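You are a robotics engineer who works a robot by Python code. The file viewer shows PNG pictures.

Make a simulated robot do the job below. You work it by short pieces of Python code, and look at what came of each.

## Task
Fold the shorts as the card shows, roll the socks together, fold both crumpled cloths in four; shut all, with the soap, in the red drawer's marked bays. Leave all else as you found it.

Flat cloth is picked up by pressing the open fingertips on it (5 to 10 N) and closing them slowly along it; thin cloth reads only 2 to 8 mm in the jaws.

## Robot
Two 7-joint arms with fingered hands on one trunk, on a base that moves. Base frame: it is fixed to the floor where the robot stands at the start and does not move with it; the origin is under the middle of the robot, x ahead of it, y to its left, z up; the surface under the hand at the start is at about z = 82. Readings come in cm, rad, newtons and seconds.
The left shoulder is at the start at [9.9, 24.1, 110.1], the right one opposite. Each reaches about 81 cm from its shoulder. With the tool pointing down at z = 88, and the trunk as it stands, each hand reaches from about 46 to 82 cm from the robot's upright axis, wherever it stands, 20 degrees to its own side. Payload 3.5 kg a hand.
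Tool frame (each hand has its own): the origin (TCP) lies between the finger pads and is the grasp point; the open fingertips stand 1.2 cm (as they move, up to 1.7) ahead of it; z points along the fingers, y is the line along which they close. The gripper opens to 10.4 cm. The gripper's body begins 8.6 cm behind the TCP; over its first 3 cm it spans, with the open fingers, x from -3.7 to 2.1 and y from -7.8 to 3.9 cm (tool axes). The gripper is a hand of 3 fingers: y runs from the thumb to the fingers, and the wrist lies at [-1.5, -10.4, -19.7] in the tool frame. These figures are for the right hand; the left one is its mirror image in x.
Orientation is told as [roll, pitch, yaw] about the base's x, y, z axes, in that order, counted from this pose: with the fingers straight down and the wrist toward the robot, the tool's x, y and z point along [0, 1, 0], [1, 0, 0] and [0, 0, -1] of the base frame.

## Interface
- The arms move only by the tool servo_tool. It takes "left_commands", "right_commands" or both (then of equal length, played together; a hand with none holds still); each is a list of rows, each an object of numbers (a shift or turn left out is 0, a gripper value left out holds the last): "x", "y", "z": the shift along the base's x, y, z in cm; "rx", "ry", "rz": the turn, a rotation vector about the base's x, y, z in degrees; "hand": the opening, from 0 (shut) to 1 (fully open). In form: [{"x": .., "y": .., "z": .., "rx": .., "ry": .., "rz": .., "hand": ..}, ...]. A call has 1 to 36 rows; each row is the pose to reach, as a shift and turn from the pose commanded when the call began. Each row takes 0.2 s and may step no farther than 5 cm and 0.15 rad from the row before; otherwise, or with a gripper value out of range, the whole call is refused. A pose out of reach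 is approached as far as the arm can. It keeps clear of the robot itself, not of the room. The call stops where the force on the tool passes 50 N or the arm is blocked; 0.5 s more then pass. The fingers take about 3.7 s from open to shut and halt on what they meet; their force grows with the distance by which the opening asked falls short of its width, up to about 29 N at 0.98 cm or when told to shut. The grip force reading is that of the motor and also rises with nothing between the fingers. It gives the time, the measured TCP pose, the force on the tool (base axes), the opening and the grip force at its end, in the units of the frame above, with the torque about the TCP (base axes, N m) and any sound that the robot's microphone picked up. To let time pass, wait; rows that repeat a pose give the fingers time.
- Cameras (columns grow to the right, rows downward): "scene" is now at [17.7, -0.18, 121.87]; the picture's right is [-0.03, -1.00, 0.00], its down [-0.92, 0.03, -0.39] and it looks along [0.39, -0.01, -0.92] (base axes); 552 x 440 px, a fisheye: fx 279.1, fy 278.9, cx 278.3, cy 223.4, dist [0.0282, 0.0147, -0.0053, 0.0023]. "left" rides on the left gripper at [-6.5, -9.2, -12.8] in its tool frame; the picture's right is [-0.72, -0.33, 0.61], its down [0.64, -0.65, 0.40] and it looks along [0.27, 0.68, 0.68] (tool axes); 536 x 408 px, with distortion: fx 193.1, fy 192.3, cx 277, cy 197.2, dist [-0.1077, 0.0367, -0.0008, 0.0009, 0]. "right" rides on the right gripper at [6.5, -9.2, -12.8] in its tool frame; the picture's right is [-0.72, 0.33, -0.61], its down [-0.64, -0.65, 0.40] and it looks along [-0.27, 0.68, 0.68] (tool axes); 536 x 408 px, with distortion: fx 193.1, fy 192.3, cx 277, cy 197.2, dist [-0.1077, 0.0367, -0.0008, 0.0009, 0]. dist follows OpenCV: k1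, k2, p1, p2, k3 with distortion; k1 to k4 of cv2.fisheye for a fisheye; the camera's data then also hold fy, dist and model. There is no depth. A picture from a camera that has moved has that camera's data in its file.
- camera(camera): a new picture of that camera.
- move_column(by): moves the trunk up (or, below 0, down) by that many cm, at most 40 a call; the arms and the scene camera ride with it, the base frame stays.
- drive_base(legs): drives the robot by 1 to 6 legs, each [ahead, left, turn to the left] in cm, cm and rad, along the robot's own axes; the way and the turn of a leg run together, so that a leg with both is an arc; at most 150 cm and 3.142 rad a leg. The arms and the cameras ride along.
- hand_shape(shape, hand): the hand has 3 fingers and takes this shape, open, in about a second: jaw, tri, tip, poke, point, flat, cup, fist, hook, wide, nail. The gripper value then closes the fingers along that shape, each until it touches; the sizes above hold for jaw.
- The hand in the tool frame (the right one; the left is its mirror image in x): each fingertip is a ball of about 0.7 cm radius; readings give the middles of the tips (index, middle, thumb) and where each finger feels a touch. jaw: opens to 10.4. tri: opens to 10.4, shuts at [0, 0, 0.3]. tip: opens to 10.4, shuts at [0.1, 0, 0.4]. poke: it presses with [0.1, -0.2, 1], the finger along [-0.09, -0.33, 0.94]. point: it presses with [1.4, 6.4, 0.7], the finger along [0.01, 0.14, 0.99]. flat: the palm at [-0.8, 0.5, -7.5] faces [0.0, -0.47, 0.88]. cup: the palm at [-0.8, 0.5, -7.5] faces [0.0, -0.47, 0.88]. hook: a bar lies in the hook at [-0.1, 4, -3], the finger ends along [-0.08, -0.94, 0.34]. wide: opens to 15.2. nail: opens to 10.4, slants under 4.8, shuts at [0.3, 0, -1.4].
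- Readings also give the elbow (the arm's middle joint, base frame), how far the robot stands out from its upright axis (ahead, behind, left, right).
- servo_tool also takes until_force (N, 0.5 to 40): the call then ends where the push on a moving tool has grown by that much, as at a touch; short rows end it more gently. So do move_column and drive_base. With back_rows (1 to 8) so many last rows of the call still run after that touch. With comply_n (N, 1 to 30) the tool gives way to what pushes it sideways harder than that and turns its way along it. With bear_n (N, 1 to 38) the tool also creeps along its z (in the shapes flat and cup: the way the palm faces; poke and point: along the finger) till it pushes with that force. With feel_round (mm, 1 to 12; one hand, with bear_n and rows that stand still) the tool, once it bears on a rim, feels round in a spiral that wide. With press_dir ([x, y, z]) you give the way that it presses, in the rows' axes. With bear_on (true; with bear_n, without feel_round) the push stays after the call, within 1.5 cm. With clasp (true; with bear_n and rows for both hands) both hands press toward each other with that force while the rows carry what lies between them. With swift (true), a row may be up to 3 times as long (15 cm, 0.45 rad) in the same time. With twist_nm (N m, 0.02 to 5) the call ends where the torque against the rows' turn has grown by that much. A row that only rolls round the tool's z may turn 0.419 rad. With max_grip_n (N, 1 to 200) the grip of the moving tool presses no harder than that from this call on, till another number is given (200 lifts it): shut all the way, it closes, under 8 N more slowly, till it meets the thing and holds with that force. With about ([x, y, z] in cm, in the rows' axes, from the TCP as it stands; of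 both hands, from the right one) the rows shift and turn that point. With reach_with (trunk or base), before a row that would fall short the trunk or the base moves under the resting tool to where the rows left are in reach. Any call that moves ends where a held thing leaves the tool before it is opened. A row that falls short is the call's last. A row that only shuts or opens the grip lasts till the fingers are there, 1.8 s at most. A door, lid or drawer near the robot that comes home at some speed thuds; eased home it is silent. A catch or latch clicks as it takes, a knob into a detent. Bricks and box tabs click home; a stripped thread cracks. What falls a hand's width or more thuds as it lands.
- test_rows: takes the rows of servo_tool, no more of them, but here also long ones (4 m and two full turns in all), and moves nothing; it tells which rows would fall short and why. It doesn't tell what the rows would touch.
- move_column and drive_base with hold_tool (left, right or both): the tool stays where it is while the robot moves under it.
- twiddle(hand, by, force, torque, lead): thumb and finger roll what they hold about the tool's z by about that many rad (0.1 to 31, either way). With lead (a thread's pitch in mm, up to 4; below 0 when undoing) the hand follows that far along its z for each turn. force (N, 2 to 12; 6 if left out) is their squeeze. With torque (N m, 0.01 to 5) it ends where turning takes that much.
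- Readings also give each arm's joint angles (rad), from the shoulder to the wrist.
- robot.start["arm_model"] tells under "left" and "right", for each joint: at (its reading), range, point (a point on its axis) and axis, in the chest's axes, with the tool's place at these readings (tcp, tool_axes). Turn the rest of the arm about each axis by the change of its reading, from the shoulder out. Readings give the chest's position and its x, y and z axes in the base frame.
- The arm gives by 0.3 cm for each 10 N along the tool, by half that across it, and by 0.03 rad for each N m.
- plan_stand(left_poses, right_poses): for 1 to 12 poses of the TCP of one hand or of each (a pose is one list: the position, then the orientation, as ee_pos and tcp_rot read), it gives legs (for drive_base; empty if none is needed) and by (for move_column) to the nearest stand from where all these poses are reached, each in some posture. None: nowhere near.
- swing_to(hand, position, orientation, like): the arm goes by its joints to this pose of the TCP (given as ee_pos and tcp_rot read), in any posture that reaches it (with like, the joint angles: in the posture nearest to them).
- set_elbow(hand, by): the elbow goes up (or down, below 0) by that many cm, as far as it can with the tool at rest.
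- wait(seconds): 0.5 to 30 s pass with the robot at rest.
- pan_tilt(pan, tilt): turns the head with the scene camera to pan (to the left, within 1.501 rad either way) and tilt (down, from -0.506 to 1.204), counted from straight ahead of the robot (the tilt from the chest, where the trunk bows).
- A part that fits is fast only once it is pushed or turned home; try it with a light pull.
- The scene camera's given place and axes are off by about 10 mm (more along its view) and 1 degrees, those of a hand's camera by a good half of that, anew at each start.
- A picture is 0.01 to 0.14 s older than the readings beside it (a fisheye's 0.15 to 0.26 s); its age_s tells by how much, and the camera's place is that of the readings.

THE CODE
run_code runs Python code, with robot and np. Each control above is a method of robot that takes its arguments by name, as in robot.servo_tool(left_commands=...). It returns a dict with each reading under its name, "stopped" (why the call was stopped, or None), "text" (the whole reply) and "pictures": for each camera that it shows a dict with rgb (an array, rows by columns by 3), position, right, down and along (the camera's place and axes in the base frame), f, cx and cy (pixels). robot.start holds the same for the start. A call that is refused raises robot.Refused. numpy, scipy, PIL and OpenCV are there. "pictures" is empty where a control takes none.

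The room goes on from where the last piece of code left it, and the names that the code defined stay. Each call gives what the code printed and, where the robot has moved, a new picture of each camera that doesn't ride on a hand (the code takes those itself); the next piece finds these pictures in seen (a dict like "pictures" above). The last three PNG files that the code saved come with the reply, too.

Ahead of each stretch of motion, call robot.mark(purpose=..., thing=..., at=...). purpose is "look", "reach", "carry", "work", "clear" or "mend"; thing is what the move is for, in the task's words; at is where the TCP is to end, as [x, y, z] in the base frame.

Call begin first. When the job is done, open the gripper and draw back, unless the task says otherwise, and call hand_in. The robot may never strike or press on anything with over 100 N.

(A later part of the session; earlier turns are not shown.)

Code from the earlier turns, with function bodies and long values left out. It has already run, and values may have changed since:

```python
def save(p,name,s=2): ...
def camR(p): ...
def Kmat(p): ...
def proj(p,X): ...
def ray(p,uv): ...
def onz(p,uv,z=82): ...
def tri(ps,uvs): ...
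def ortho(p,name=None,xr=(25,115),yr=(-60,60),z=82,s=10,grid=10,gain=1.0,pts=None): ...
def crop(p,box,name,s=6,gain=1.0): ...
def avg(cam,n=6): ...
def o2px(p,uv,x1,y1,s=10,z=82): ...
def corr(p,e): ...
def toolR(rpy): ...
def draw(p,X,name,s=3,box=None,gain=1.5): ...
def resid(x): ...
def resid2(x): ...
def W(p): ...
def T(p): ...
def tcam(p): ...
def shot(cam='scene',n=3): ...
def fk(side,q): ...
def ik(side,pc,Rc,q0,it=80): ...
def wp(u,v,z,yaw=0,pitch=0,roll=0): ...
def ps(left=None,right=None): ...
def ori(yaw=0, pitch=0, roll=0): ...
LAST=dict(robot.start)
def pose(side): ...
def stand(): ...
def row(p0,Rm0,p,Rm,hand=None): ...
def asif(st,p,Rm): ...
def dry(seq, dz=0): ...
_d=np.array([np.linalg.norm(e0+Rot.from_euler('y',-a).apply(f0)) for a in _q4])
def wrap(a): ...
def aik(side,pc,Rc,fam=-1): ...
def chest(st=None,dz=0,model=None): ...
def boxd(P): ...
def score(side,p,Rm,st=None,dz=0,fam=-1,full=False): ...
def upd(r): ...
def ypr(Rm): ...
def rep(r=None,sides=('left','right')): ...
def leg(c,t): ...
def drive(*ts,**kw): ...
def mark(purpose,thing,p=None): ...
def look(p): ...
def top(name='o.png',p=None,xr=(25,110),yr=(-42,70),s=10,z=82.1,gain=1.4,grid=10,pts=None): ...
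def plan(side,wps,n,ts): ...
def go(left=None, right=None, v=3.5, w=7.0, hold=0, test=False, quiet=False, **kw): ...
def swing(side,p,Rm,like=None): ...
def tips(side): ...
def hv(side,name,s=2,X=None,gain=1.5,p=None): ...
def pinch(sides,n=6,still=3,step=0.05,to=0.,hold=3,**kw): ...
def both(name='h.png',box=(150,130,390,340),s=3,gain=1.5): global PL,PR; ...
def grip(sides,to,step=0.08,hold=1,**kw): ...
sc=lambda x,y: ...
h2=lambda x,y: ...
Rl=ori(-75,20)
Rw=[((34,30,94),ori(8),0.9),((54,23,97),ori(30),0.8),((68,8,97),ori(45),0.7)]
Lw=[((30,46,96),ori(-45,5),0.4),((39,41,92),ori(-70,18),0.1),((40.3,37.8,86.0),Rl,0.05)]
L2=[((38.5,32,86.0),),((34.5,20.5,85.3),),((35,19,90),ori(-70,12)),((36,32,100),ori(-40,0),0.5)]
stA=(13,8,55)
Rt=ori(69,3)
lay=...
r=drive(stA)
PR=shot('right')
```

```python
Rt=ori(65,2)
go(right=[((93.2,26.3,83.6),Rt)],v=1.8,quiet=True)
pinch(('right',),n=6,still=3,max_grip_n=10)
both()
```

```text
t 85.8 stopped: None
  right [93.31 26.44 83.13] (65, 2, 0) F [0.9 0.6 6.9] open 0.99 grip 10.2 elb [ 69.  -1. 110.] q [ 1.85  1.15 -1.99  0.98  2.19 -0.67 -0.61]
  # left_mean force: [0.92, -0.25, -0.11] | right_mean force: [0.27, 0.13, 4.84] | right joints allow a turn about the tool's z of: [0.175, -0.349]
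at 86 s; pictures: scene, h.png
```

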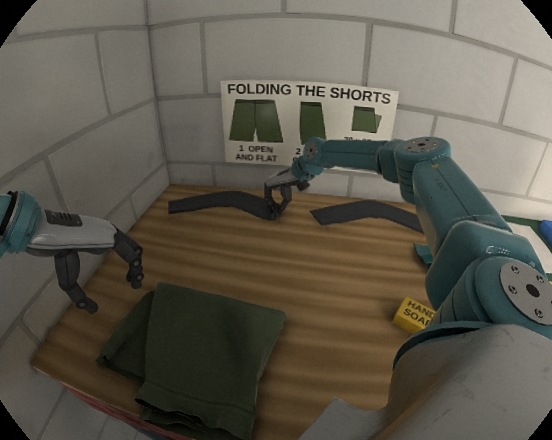

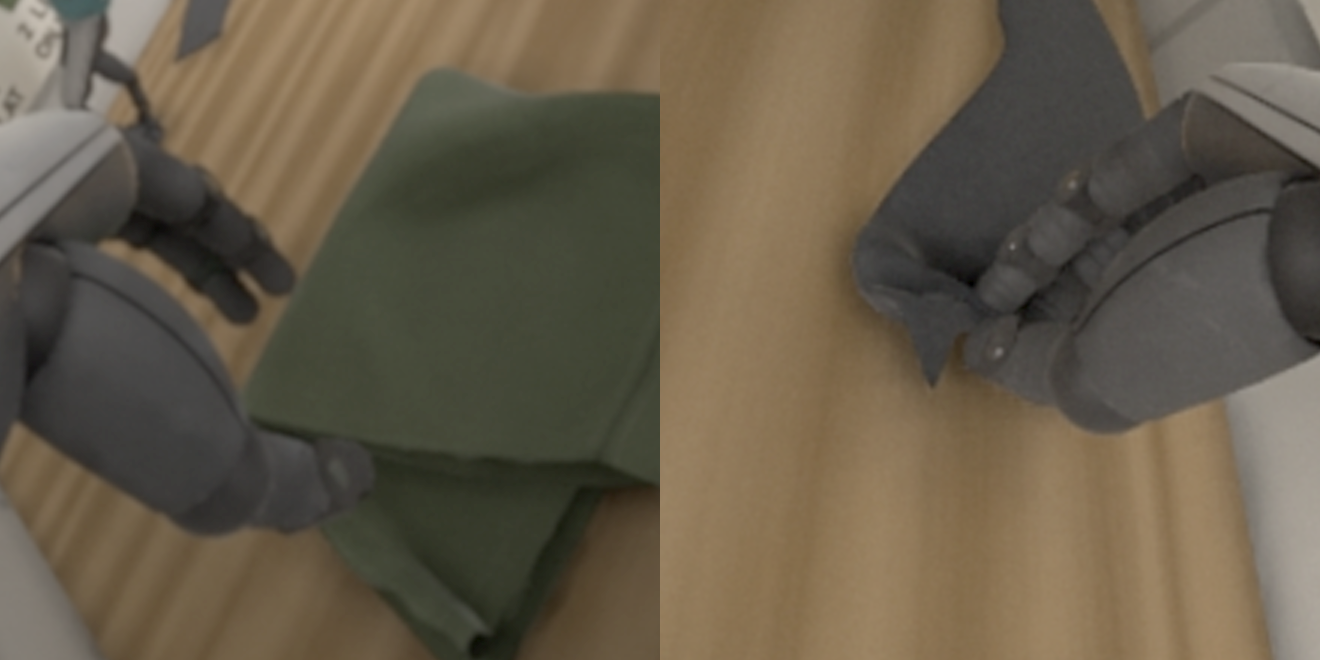

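```python
mark('carry','the socks',(80,38,119))
w=[((91,27,93),ori(68,10)),((85,33,108),ori(75,28)),((80,38,119.5),ori(79,40))]
if go(right=w,test=True):
    go(right=w,v=3.0,hold=3)
    P=shot(); save(P,'s.png',2); PL=hv('left','l.png',gain=1.5); PR=hv('right','r.png',gain=1.5)
```

```text
12 rows: every row is in reach
t 89.3 stopped: None
  right [ 79.9   37.89 119.17] (79, 40, 0) F [ 0.1 -2.1 -0.4] open 0.81 grip 10.3 elb [ 67.  -6. 116.] q [ 2.39  1.28 -1.74  1.55  1.93 -0.65 -0.18]
  # left_mean force: [0.47, 0.04, -0.07] | right_mean force: [-0.32, -2.07, -0.22] | right joints allow a turn about the tool's z of: [2.967, -1.222]
at 93 s; pictures: scene, s.png, l.png, r.png
```

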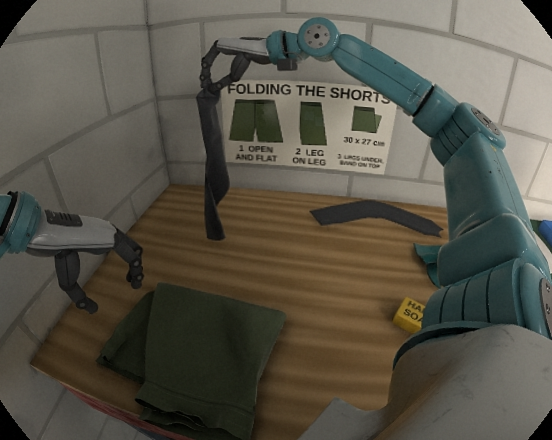

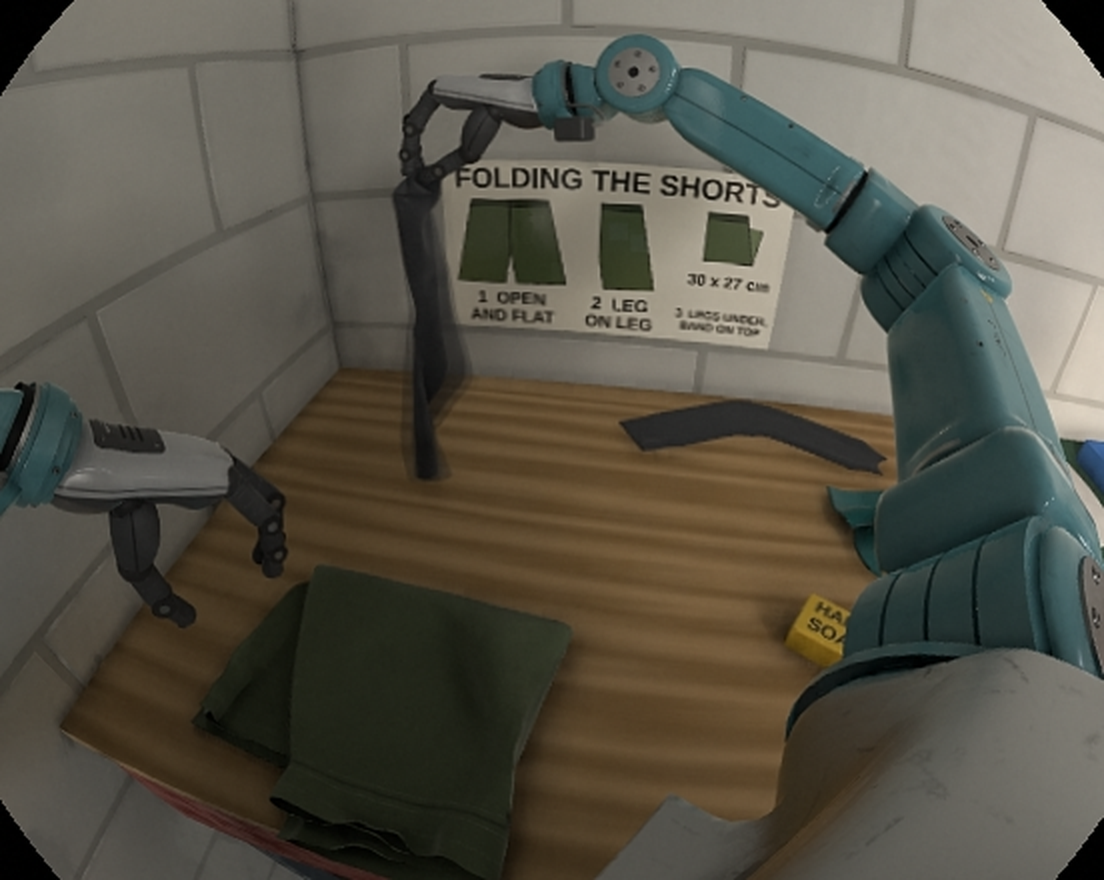

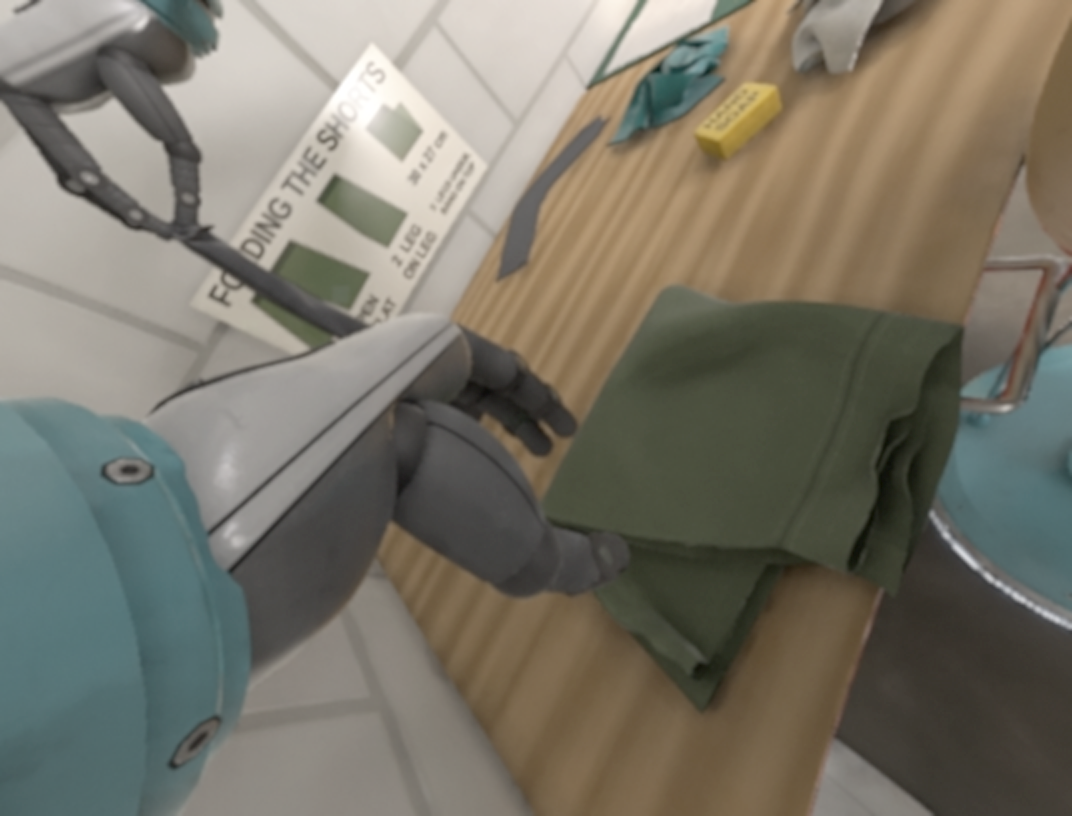

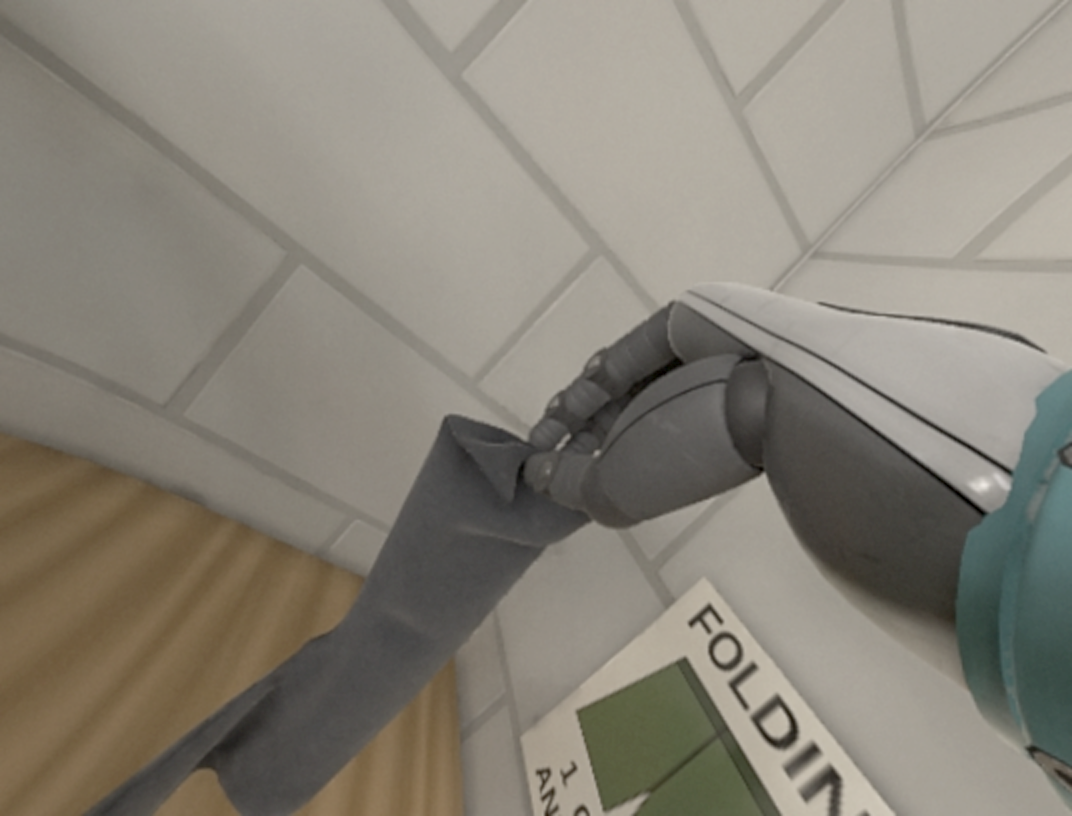

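```python
mark('carry','the socks',(74,4,84.5))
w=[((79,35,113),ori(79,40)),((76.5,21,98),ori(76,32)),((74,6,86.5),ori(70,25)),((73.5,3.5,84.8),ori(68,25))]
if go(right=w,test=True):
    go(right=w,v=2.5,hold=1)
    P=top(xr=(55,110),yr=(-30,70),s=12,grid=5,gain=1.7,z=82.3); PR=hv('right','r.png',gain=1.7)
```

```text
15 rows: every row is in reach
t 97.2 stopped: None
  right [73.52  3.47 84.8 ] (68, 25, 0) F [0.1 0.1 1. ] open 0.81 grip 9.5 elb [ 43. -26. 101.] q [ 2.15  2.49 -2.02  2.02  2.1  -0.71 -1.06]
  # right joints allow a turn about the tool's z of: [0.349, -2.793]
at 97 s; pictures: scene, o.png, r.png
```

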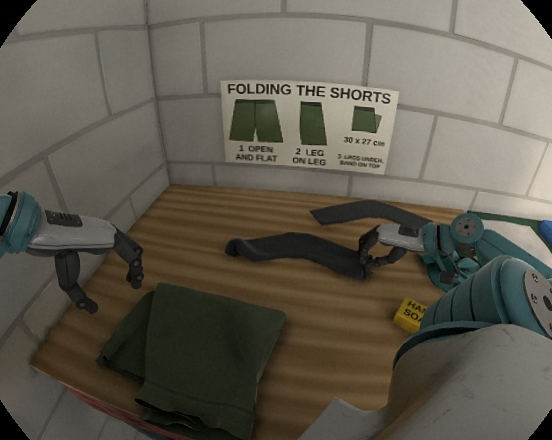

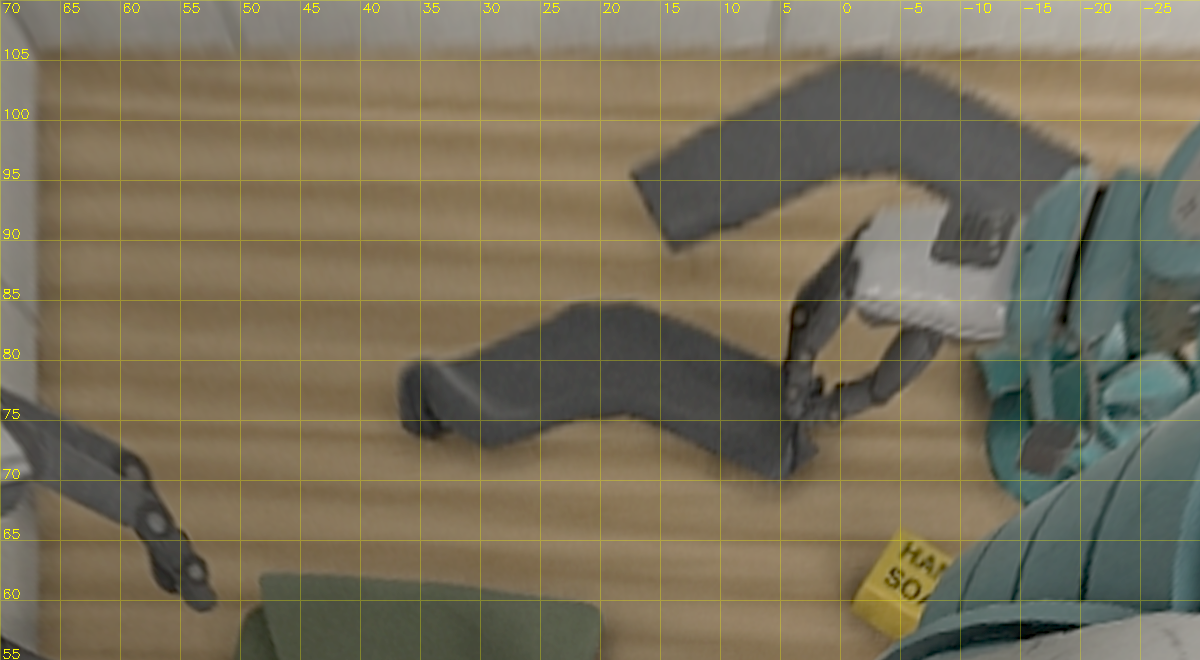

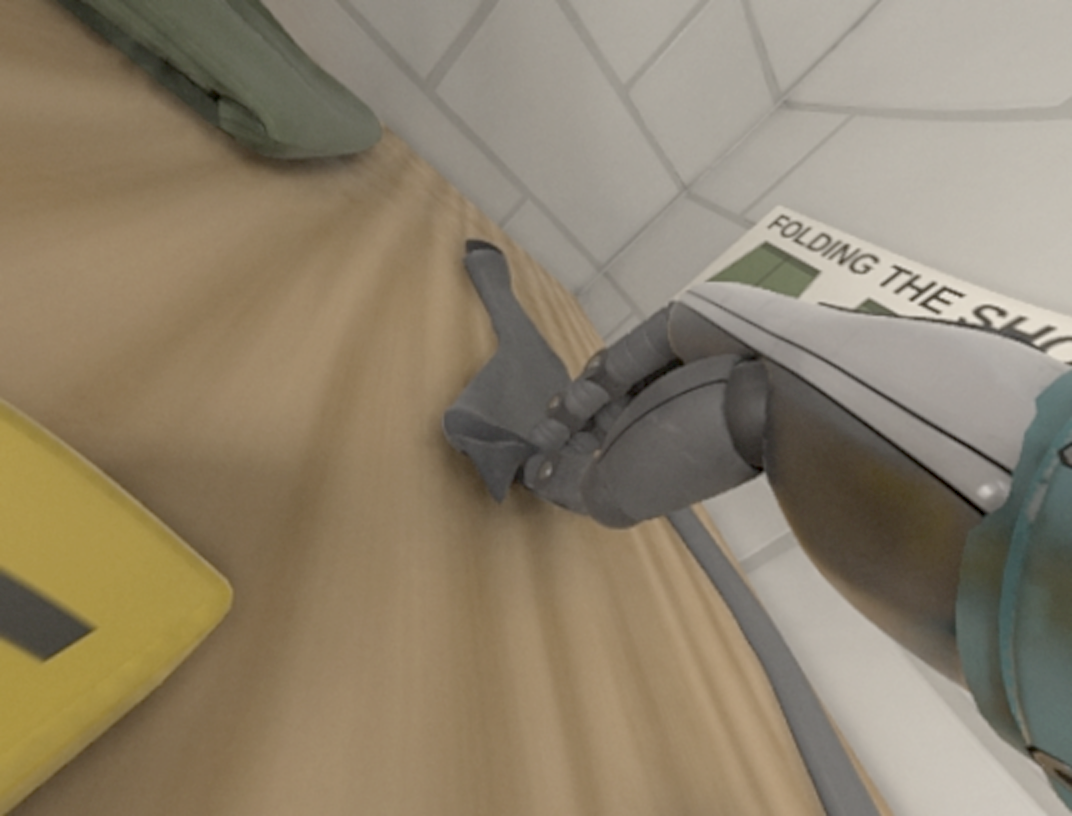

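```python
P=shot(n=6); crop(P,(215,222,305,278),'c1.png',12,gain=2.5)
PR=shot('right',6); crop(PR,(215,105,295,215),'c2.png',9,gain=2.0)
PL=shot('left',4); save(PL,'l.png',2)
```

```text
at 97 s; pictures: c1.png, c2.png, l.png
```

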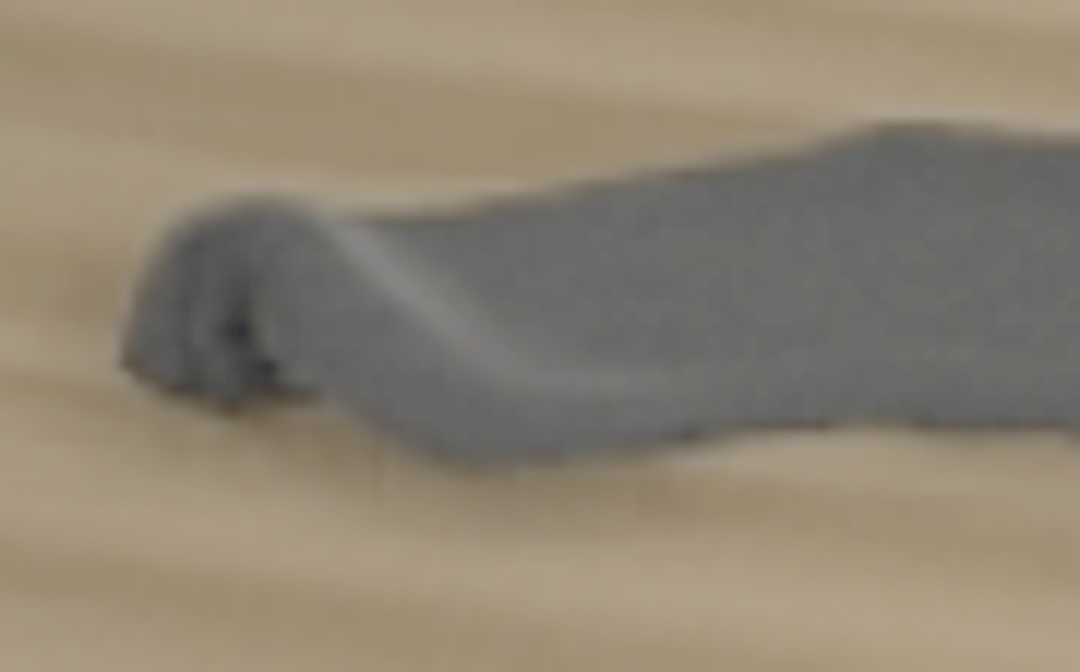

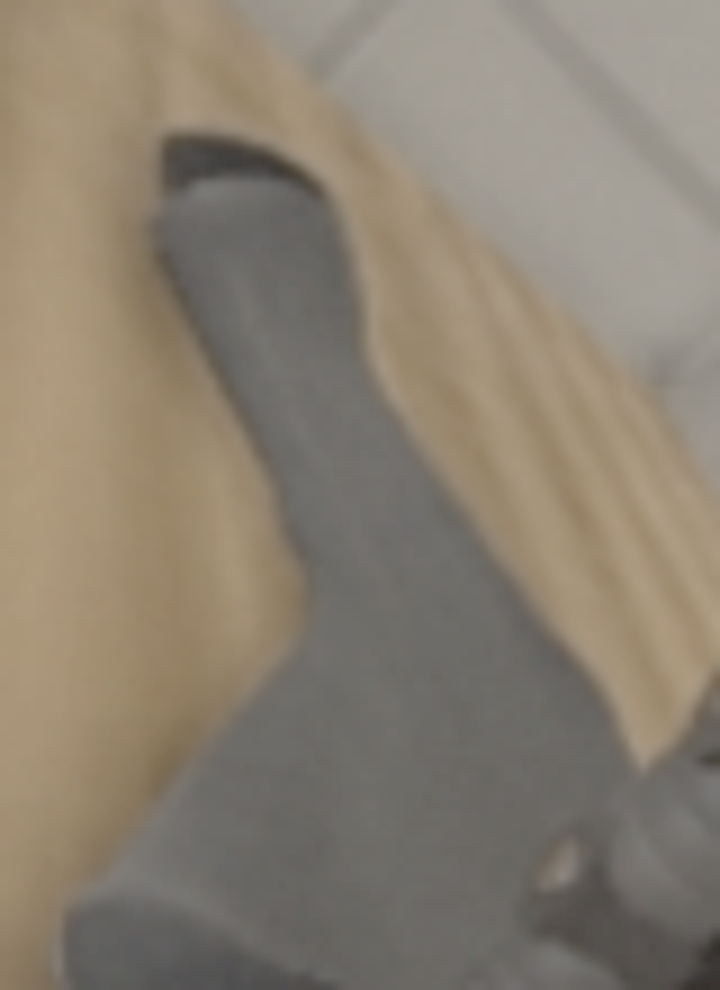

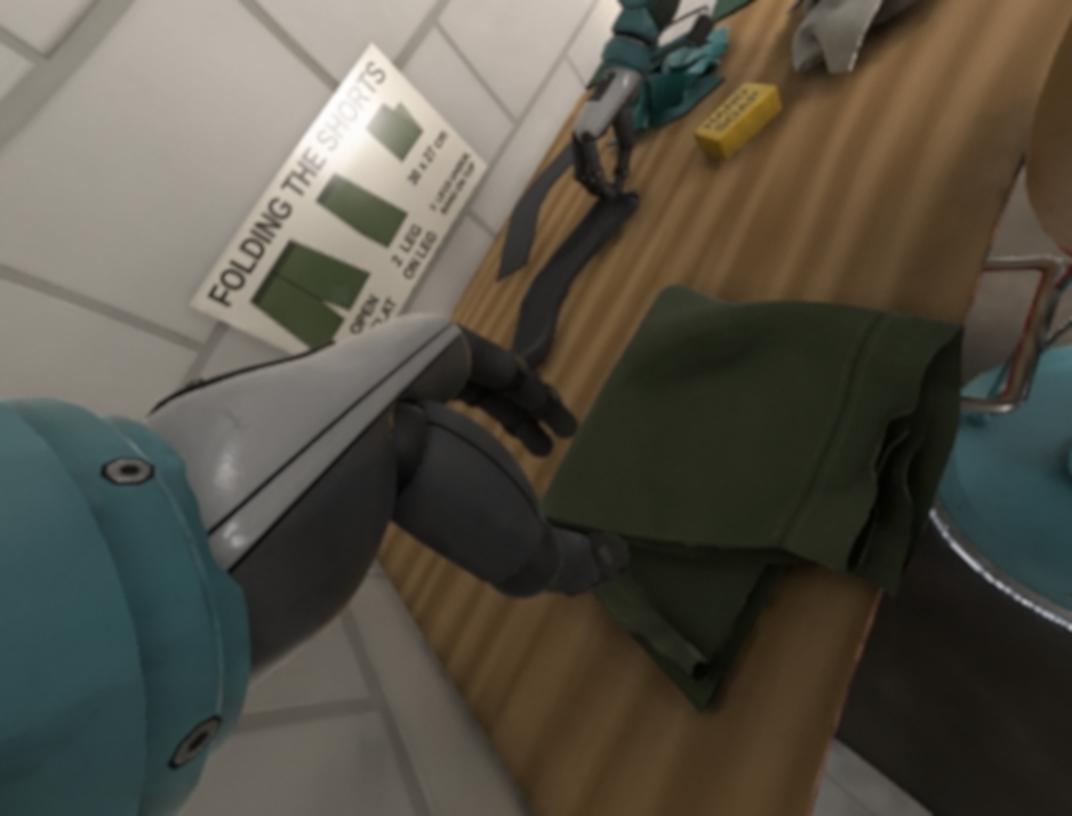

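```python
mark('mend','the socks',(74,-3.5,85))
go(right=[((74,-3.5,85.2),ori(70,18))],v=1.6,hold=1)
P=top(xr=(55,110),yr=(-30,70),s=12,grid=5,gain=1.9,z=82.3)
```

```text
t 99.0 stopped: None
  right [73.93 -3.45 85.22] (70, 18, 0) F [ 0.3 -0.4  0.1] open 0.79 grip 10.1 elb [ 43. -27. 104.] q [ 2.03  2.47 -1.89  1.87  2.2  -0.91 -1.18]
  # right joints allow a turn about the tool's z of: [0.698, -2.618]
at 99 s; pictures: scene, o.png
```

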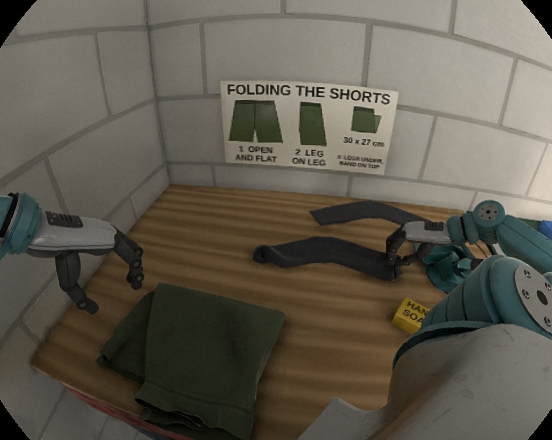

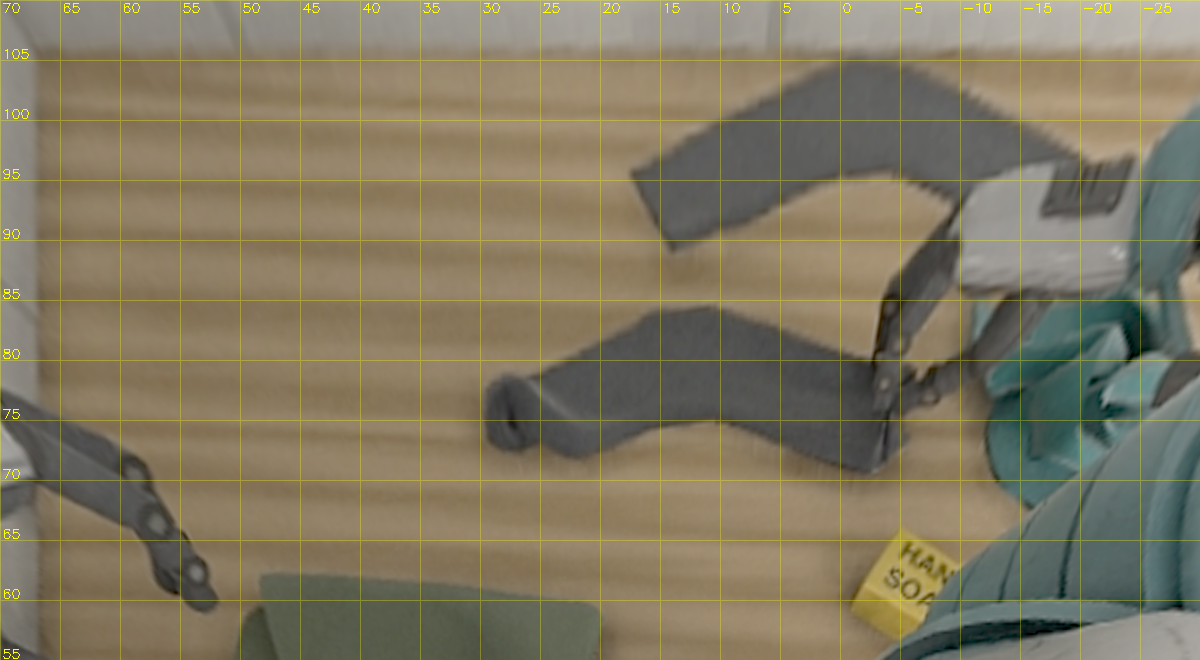

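```python
mark('clear','the socks',(78,-5,95))
grip(('right',),0.4,step=0.14,hold=0)
go(right=[((74.5,-4.5,89),ori(68,12),0.47),((86,-8,94),ori(66,4),0.47)],quiet=True)
stB=(13,-3,55)
mark('reach','the socks',(93.3,-19,88))
drive(stB)
go(right=[((93.3,-18.9,87.5),ori(65,2),0.47)],hold=1)
P=top(xr=(55,110),yr=(-40,60),s=12,grid=5,gain=1.7,z=82.3); PR=shot('right'); ortho(PR,'r.png',xr=(65,108),yr=(-30,10),s=22,z=82.3,gain=1.8,grid=2,pts=tips('right'))
```

```text
stand [12.8 -3.  55.1]
t 105.2 stopped: None
  right [ 93.31 -18.99  87.48] (65, 2, 0) F [-0.  -0.3  0.4] open 4.75 grip 0.0 elb [ 62. -27. 110.] q [ 1.79  1.72 -1.75  0.78  2.36 -1.19 -1.29]
  # right joints allow a turn about the tool's z of: [3.142, -0.175]
at 105 s; pictures: scene, o.png, r.png
```

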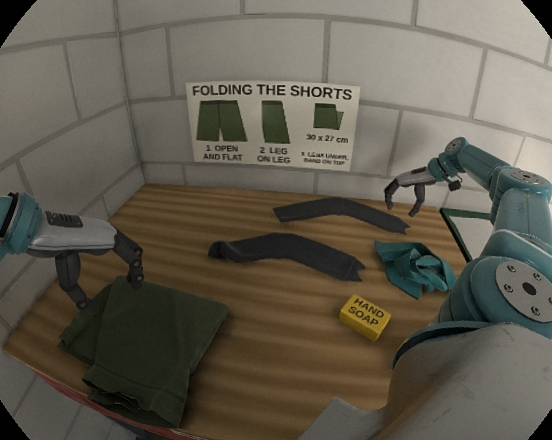

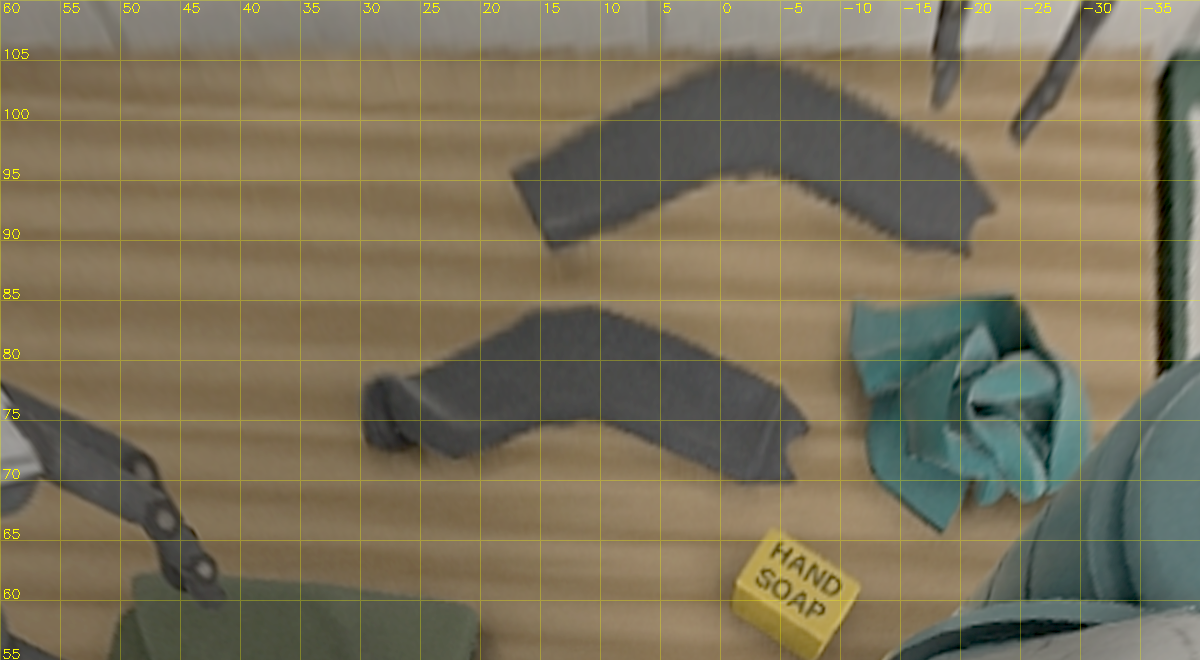

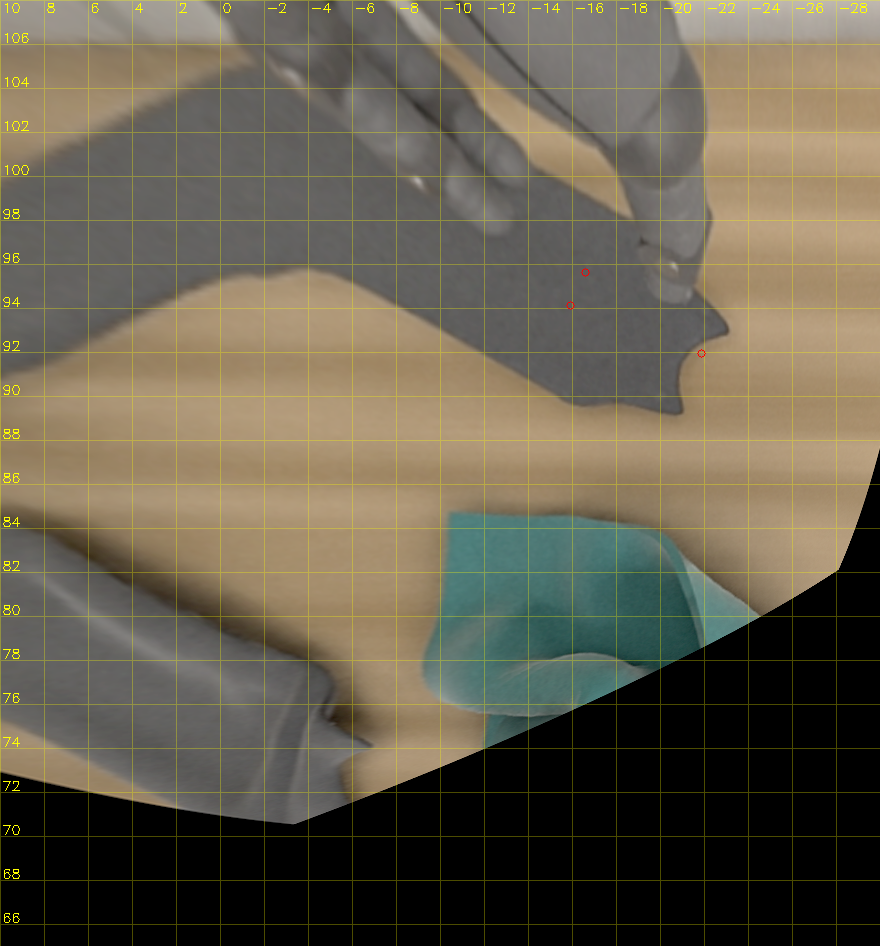

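```python
go(right=[((93.2,-19.6,83.6),ori(65,2))],v=1.8,quiet=True)
pinch(('right',),n=6,still=3,max_grip_n=10)
w=[((91.5,-17,94),ori(68,10)),((86,2,112),ori(75,30)),((79,30,121.5),ori(79,40))]
if LAST['right_opening']>0.3 and go(right=w,test=True):
    mark('carry','the socks',(79,30,121.5))
    go(right=w,v=2.8,hold=2)
    P=shot(n=1); save(P,'s.png',2); PL=hv('left','l.png',gain=1.5,p=shot('left',1)); PR=hv('right','r.png',gain=1.5,p=shot('right',1))
```

```text
t 111.7 stopped: None
  right [ 93.2  -19.46  83.14] (65, 2, 0) F [-1.   0.6  7. ] open 0.99 grip 9.6 elb [ 63. -26. 109.] q [ 1.77  1.68 -1.99  0.72  2.62 -1.1  -1.45]
  # left_mean force: [0.03, 0.14, -0.42] | right_mean force: [0.35, 0.17, 4.88] | right joints allow a turn about the tool's z of: [0.698, 0.0]
20 rows: every row is in reach
t 117.4 stopped: None
  right [ 79.01  29.92 121.2 ] (79, 39, 0) F [-0.2 -1.5  0.1] open 0.99 grip 9.8 elb [ 68. -12. 114.] q [ 1.92  1.14 -1.06  1.5   1.64 -0.86 -0.05]
  # left_mean force: [0.84, -0.23, -0.39] | right_mean force: [-0.33, -1.55, 0.35] | right joints allow a turn about the tool's z of: [2.793, -1.047]
at 120 s; pictures: scene, s.png, l.png, r.png
```

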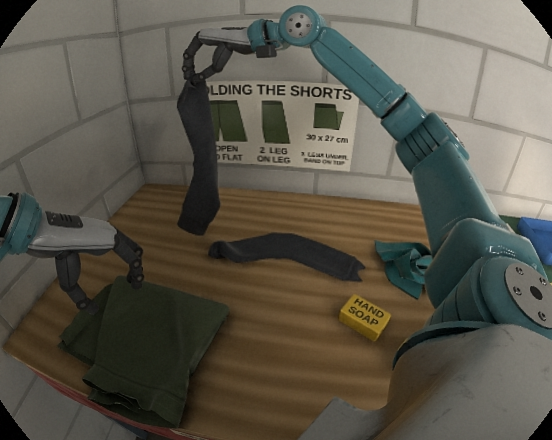

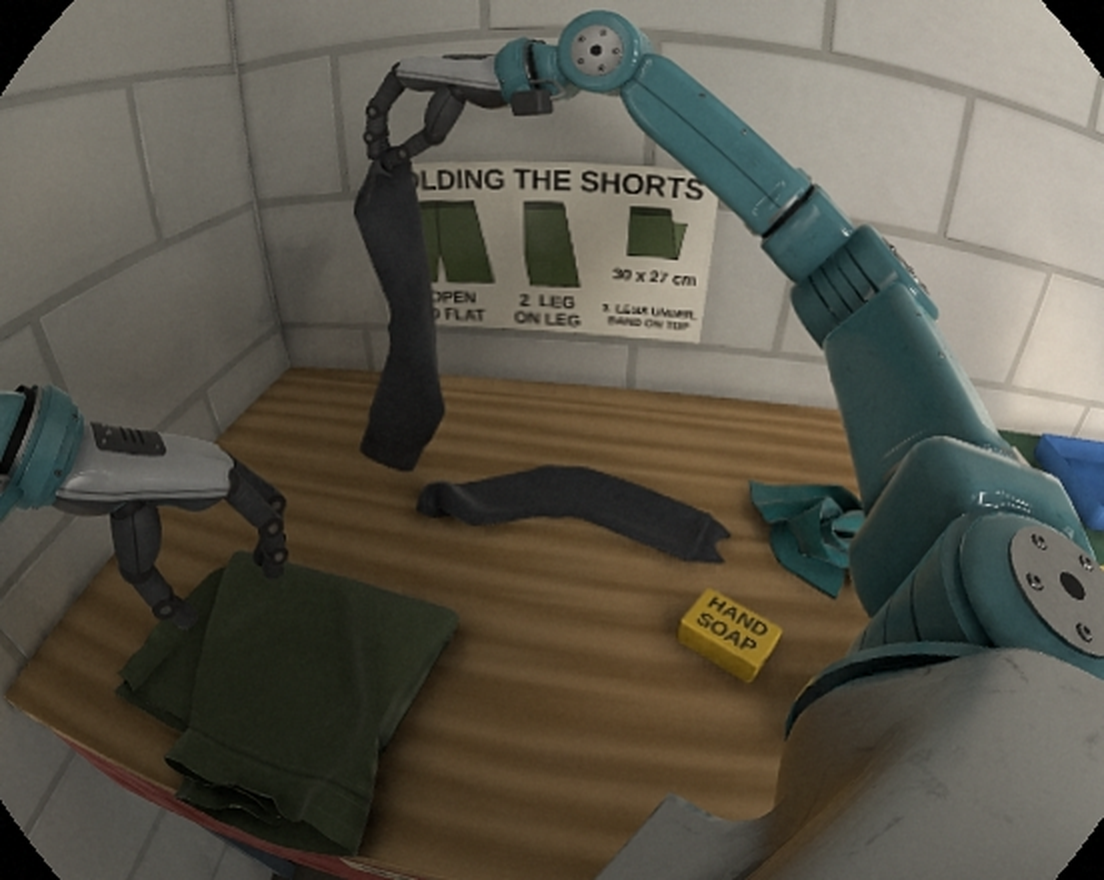

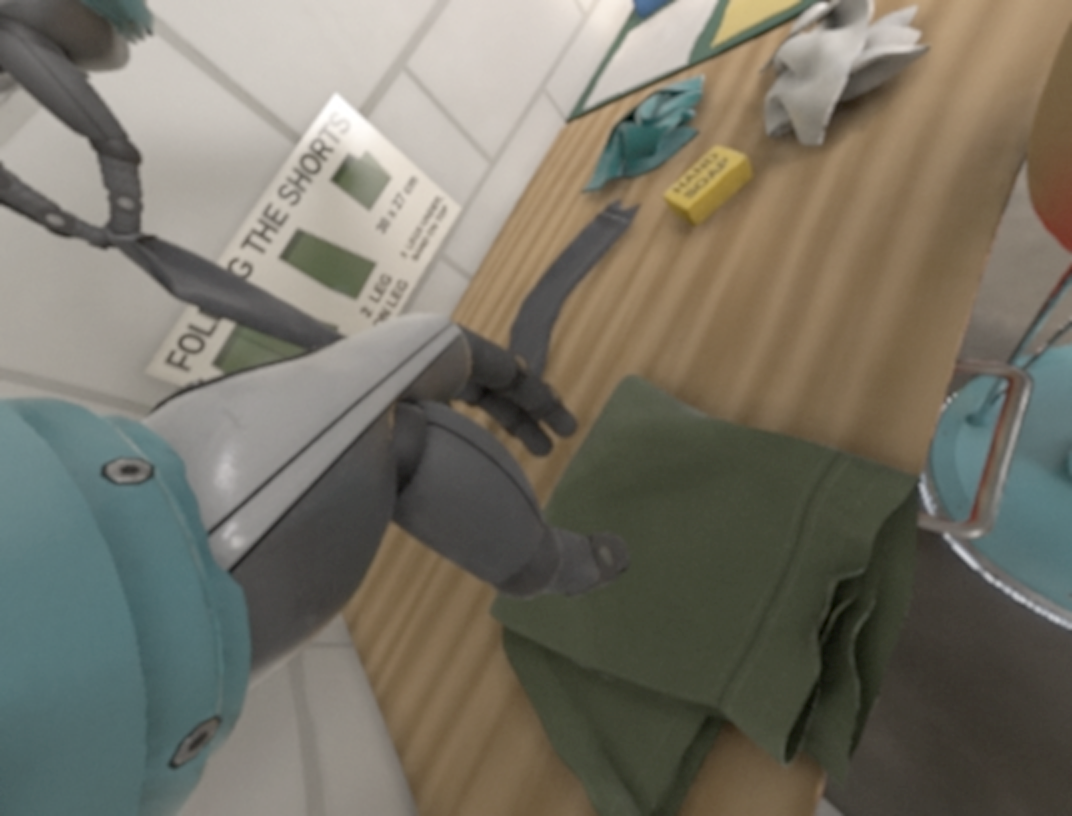

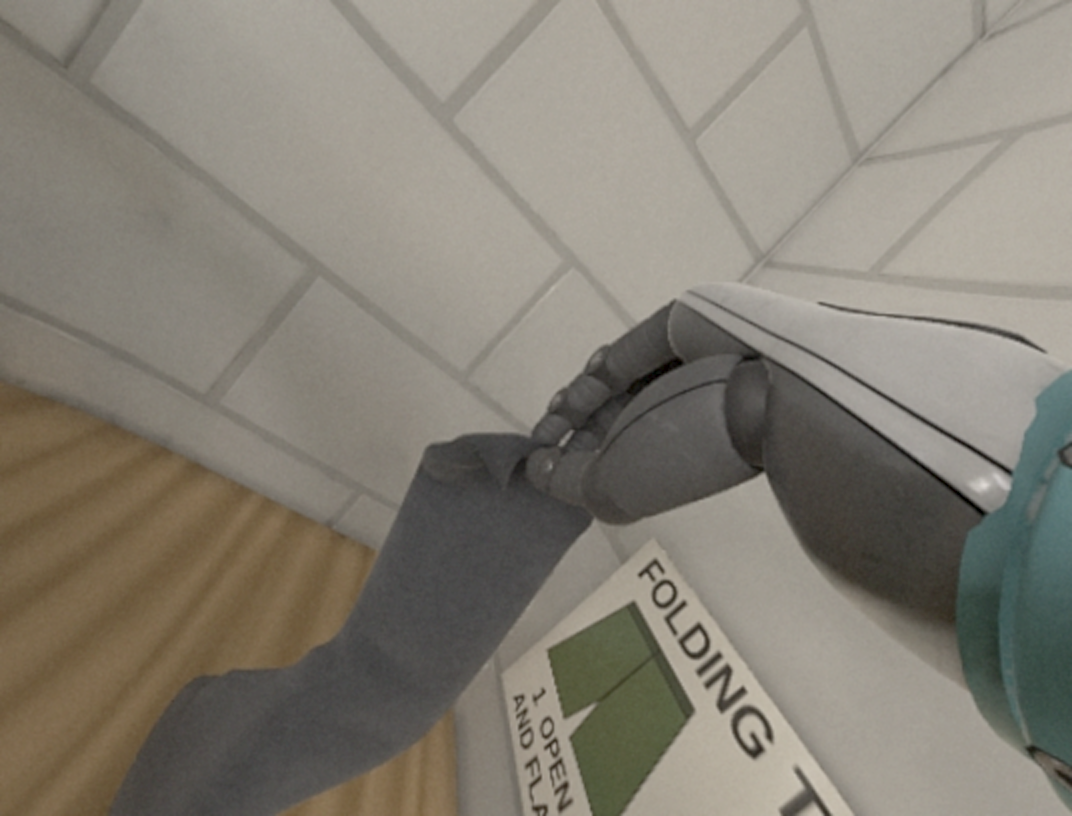

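```python
P=shot(n=1); crop(P,(160,60,300,280),'c1.png',5,gain=2)
def onplane(p,uv,o,n):
    r=ray(p,uv); c=np.array(p['position']); return c+r*(((np.asarray(o)-c)@n)/(r@n))[:,None]
n79=np.array([np.cos(np.radians(79)),np.sin(np.radians(79)),0])
print(onplane(P,np.array([(361,450),(412,470),(443,410),(383,375),(355,208),(420,200)])/2-.5,pose('right')[0],n79).round(1))
PR=hv('right','r.png',gain=1.5,p=shot('right',1))
```

```text
[[ 68.3  32.   94.4]
 [ 76.   30.5  86. ]
 [ 84.5  28.9  89.4]
 [ 73.9  30.9 100. ]
 [ 73.3  31.  117.4]
 [ 84.   29.  115.9]]
at 121 s; pictures: c1.png, r.png
```

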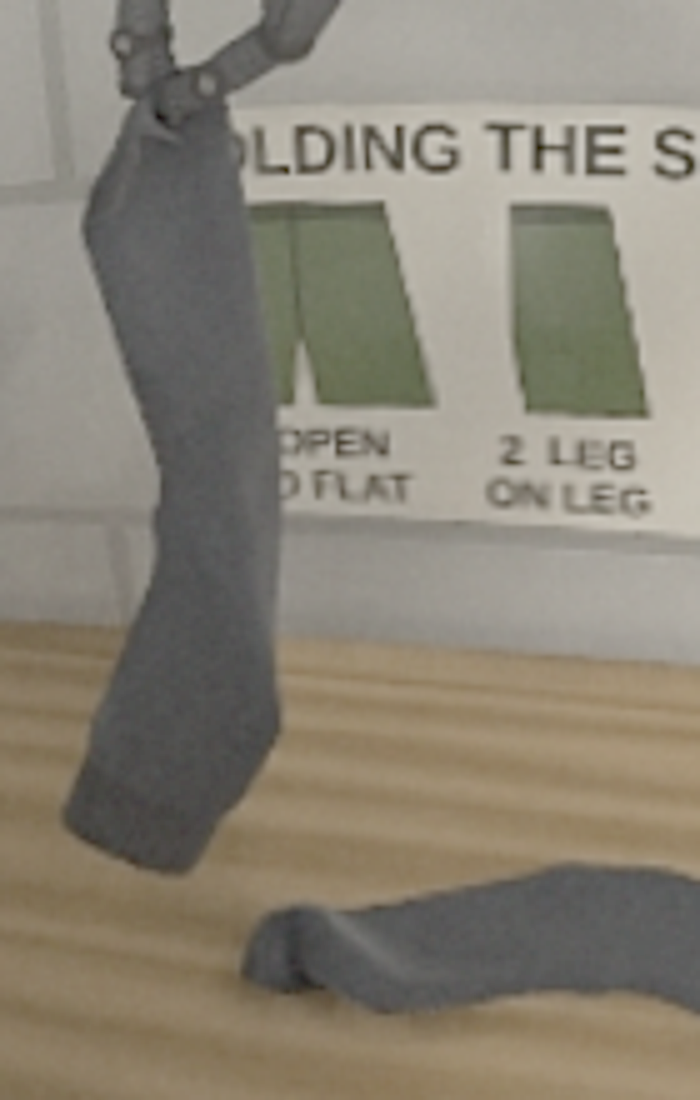

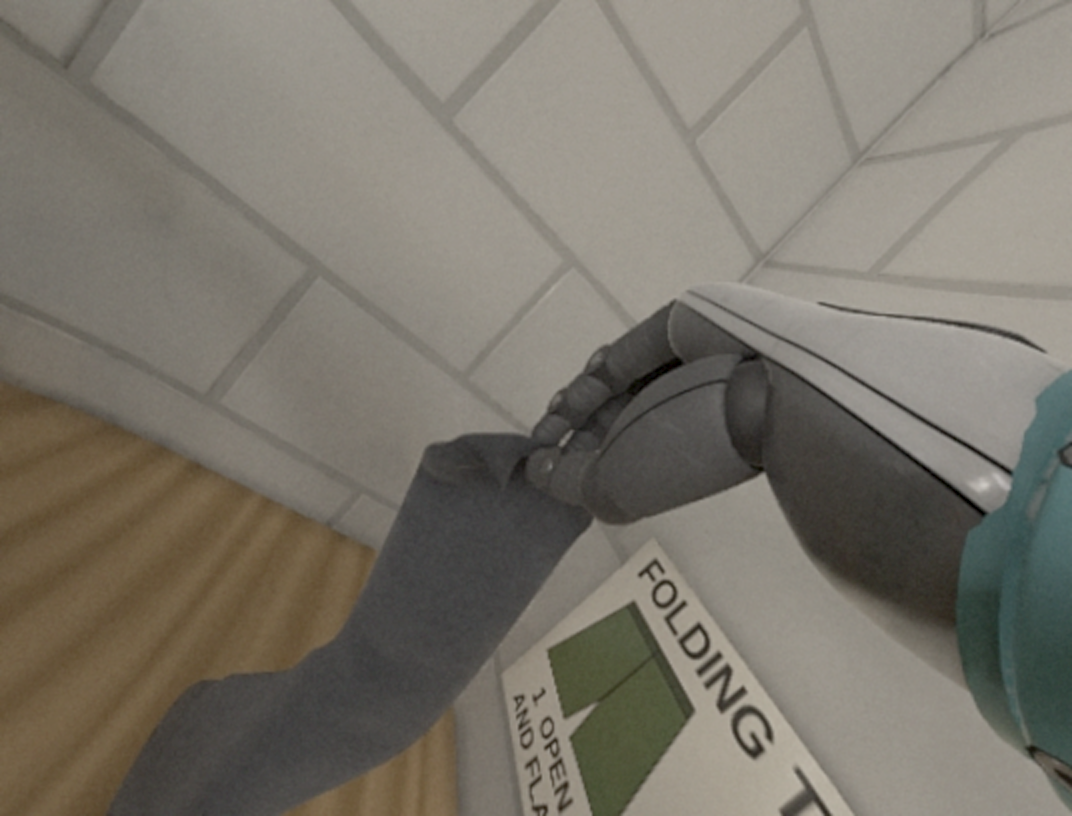

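```python
mark('carry','the socks',(73.8,-3.3,86))
w=[((79,28,118),ori(79,38)),((78.2,22,111.5),ori(79,36)),((76.8,13,102),ori(77,32)),((75,3.5,92.5),ori(73,24)),((73.9,-3.3,86.2),ori(70,15))]
if go(right=w,test=True):
    go(right=w,v=2.3,hold=1)
    P=top(xr=(55,100),yr=(-20,50),s=16,grid=5,gain=1.9,z=82.8); PR=hv('right','r.png',gain=1.7); PL=hv('left','l.png',gain=1.7)
```

```text
14 rows: every row is in reach
t 125.3 stopped: None
  right [73.88 -3.34 86.19] (70, 15, 0) F [0.  0.  0.5] open 0.97 grip 10.2 elb [ 51. -36. 112.] q [ 1.66  2.2  -1.8   2.09  2.17 -0.45 -0.88]
  # right joints allow a turn about the tool's z of: [0.175, -2.967]
at 126 s; pictures: scene, o.png, r.png, l.png
```

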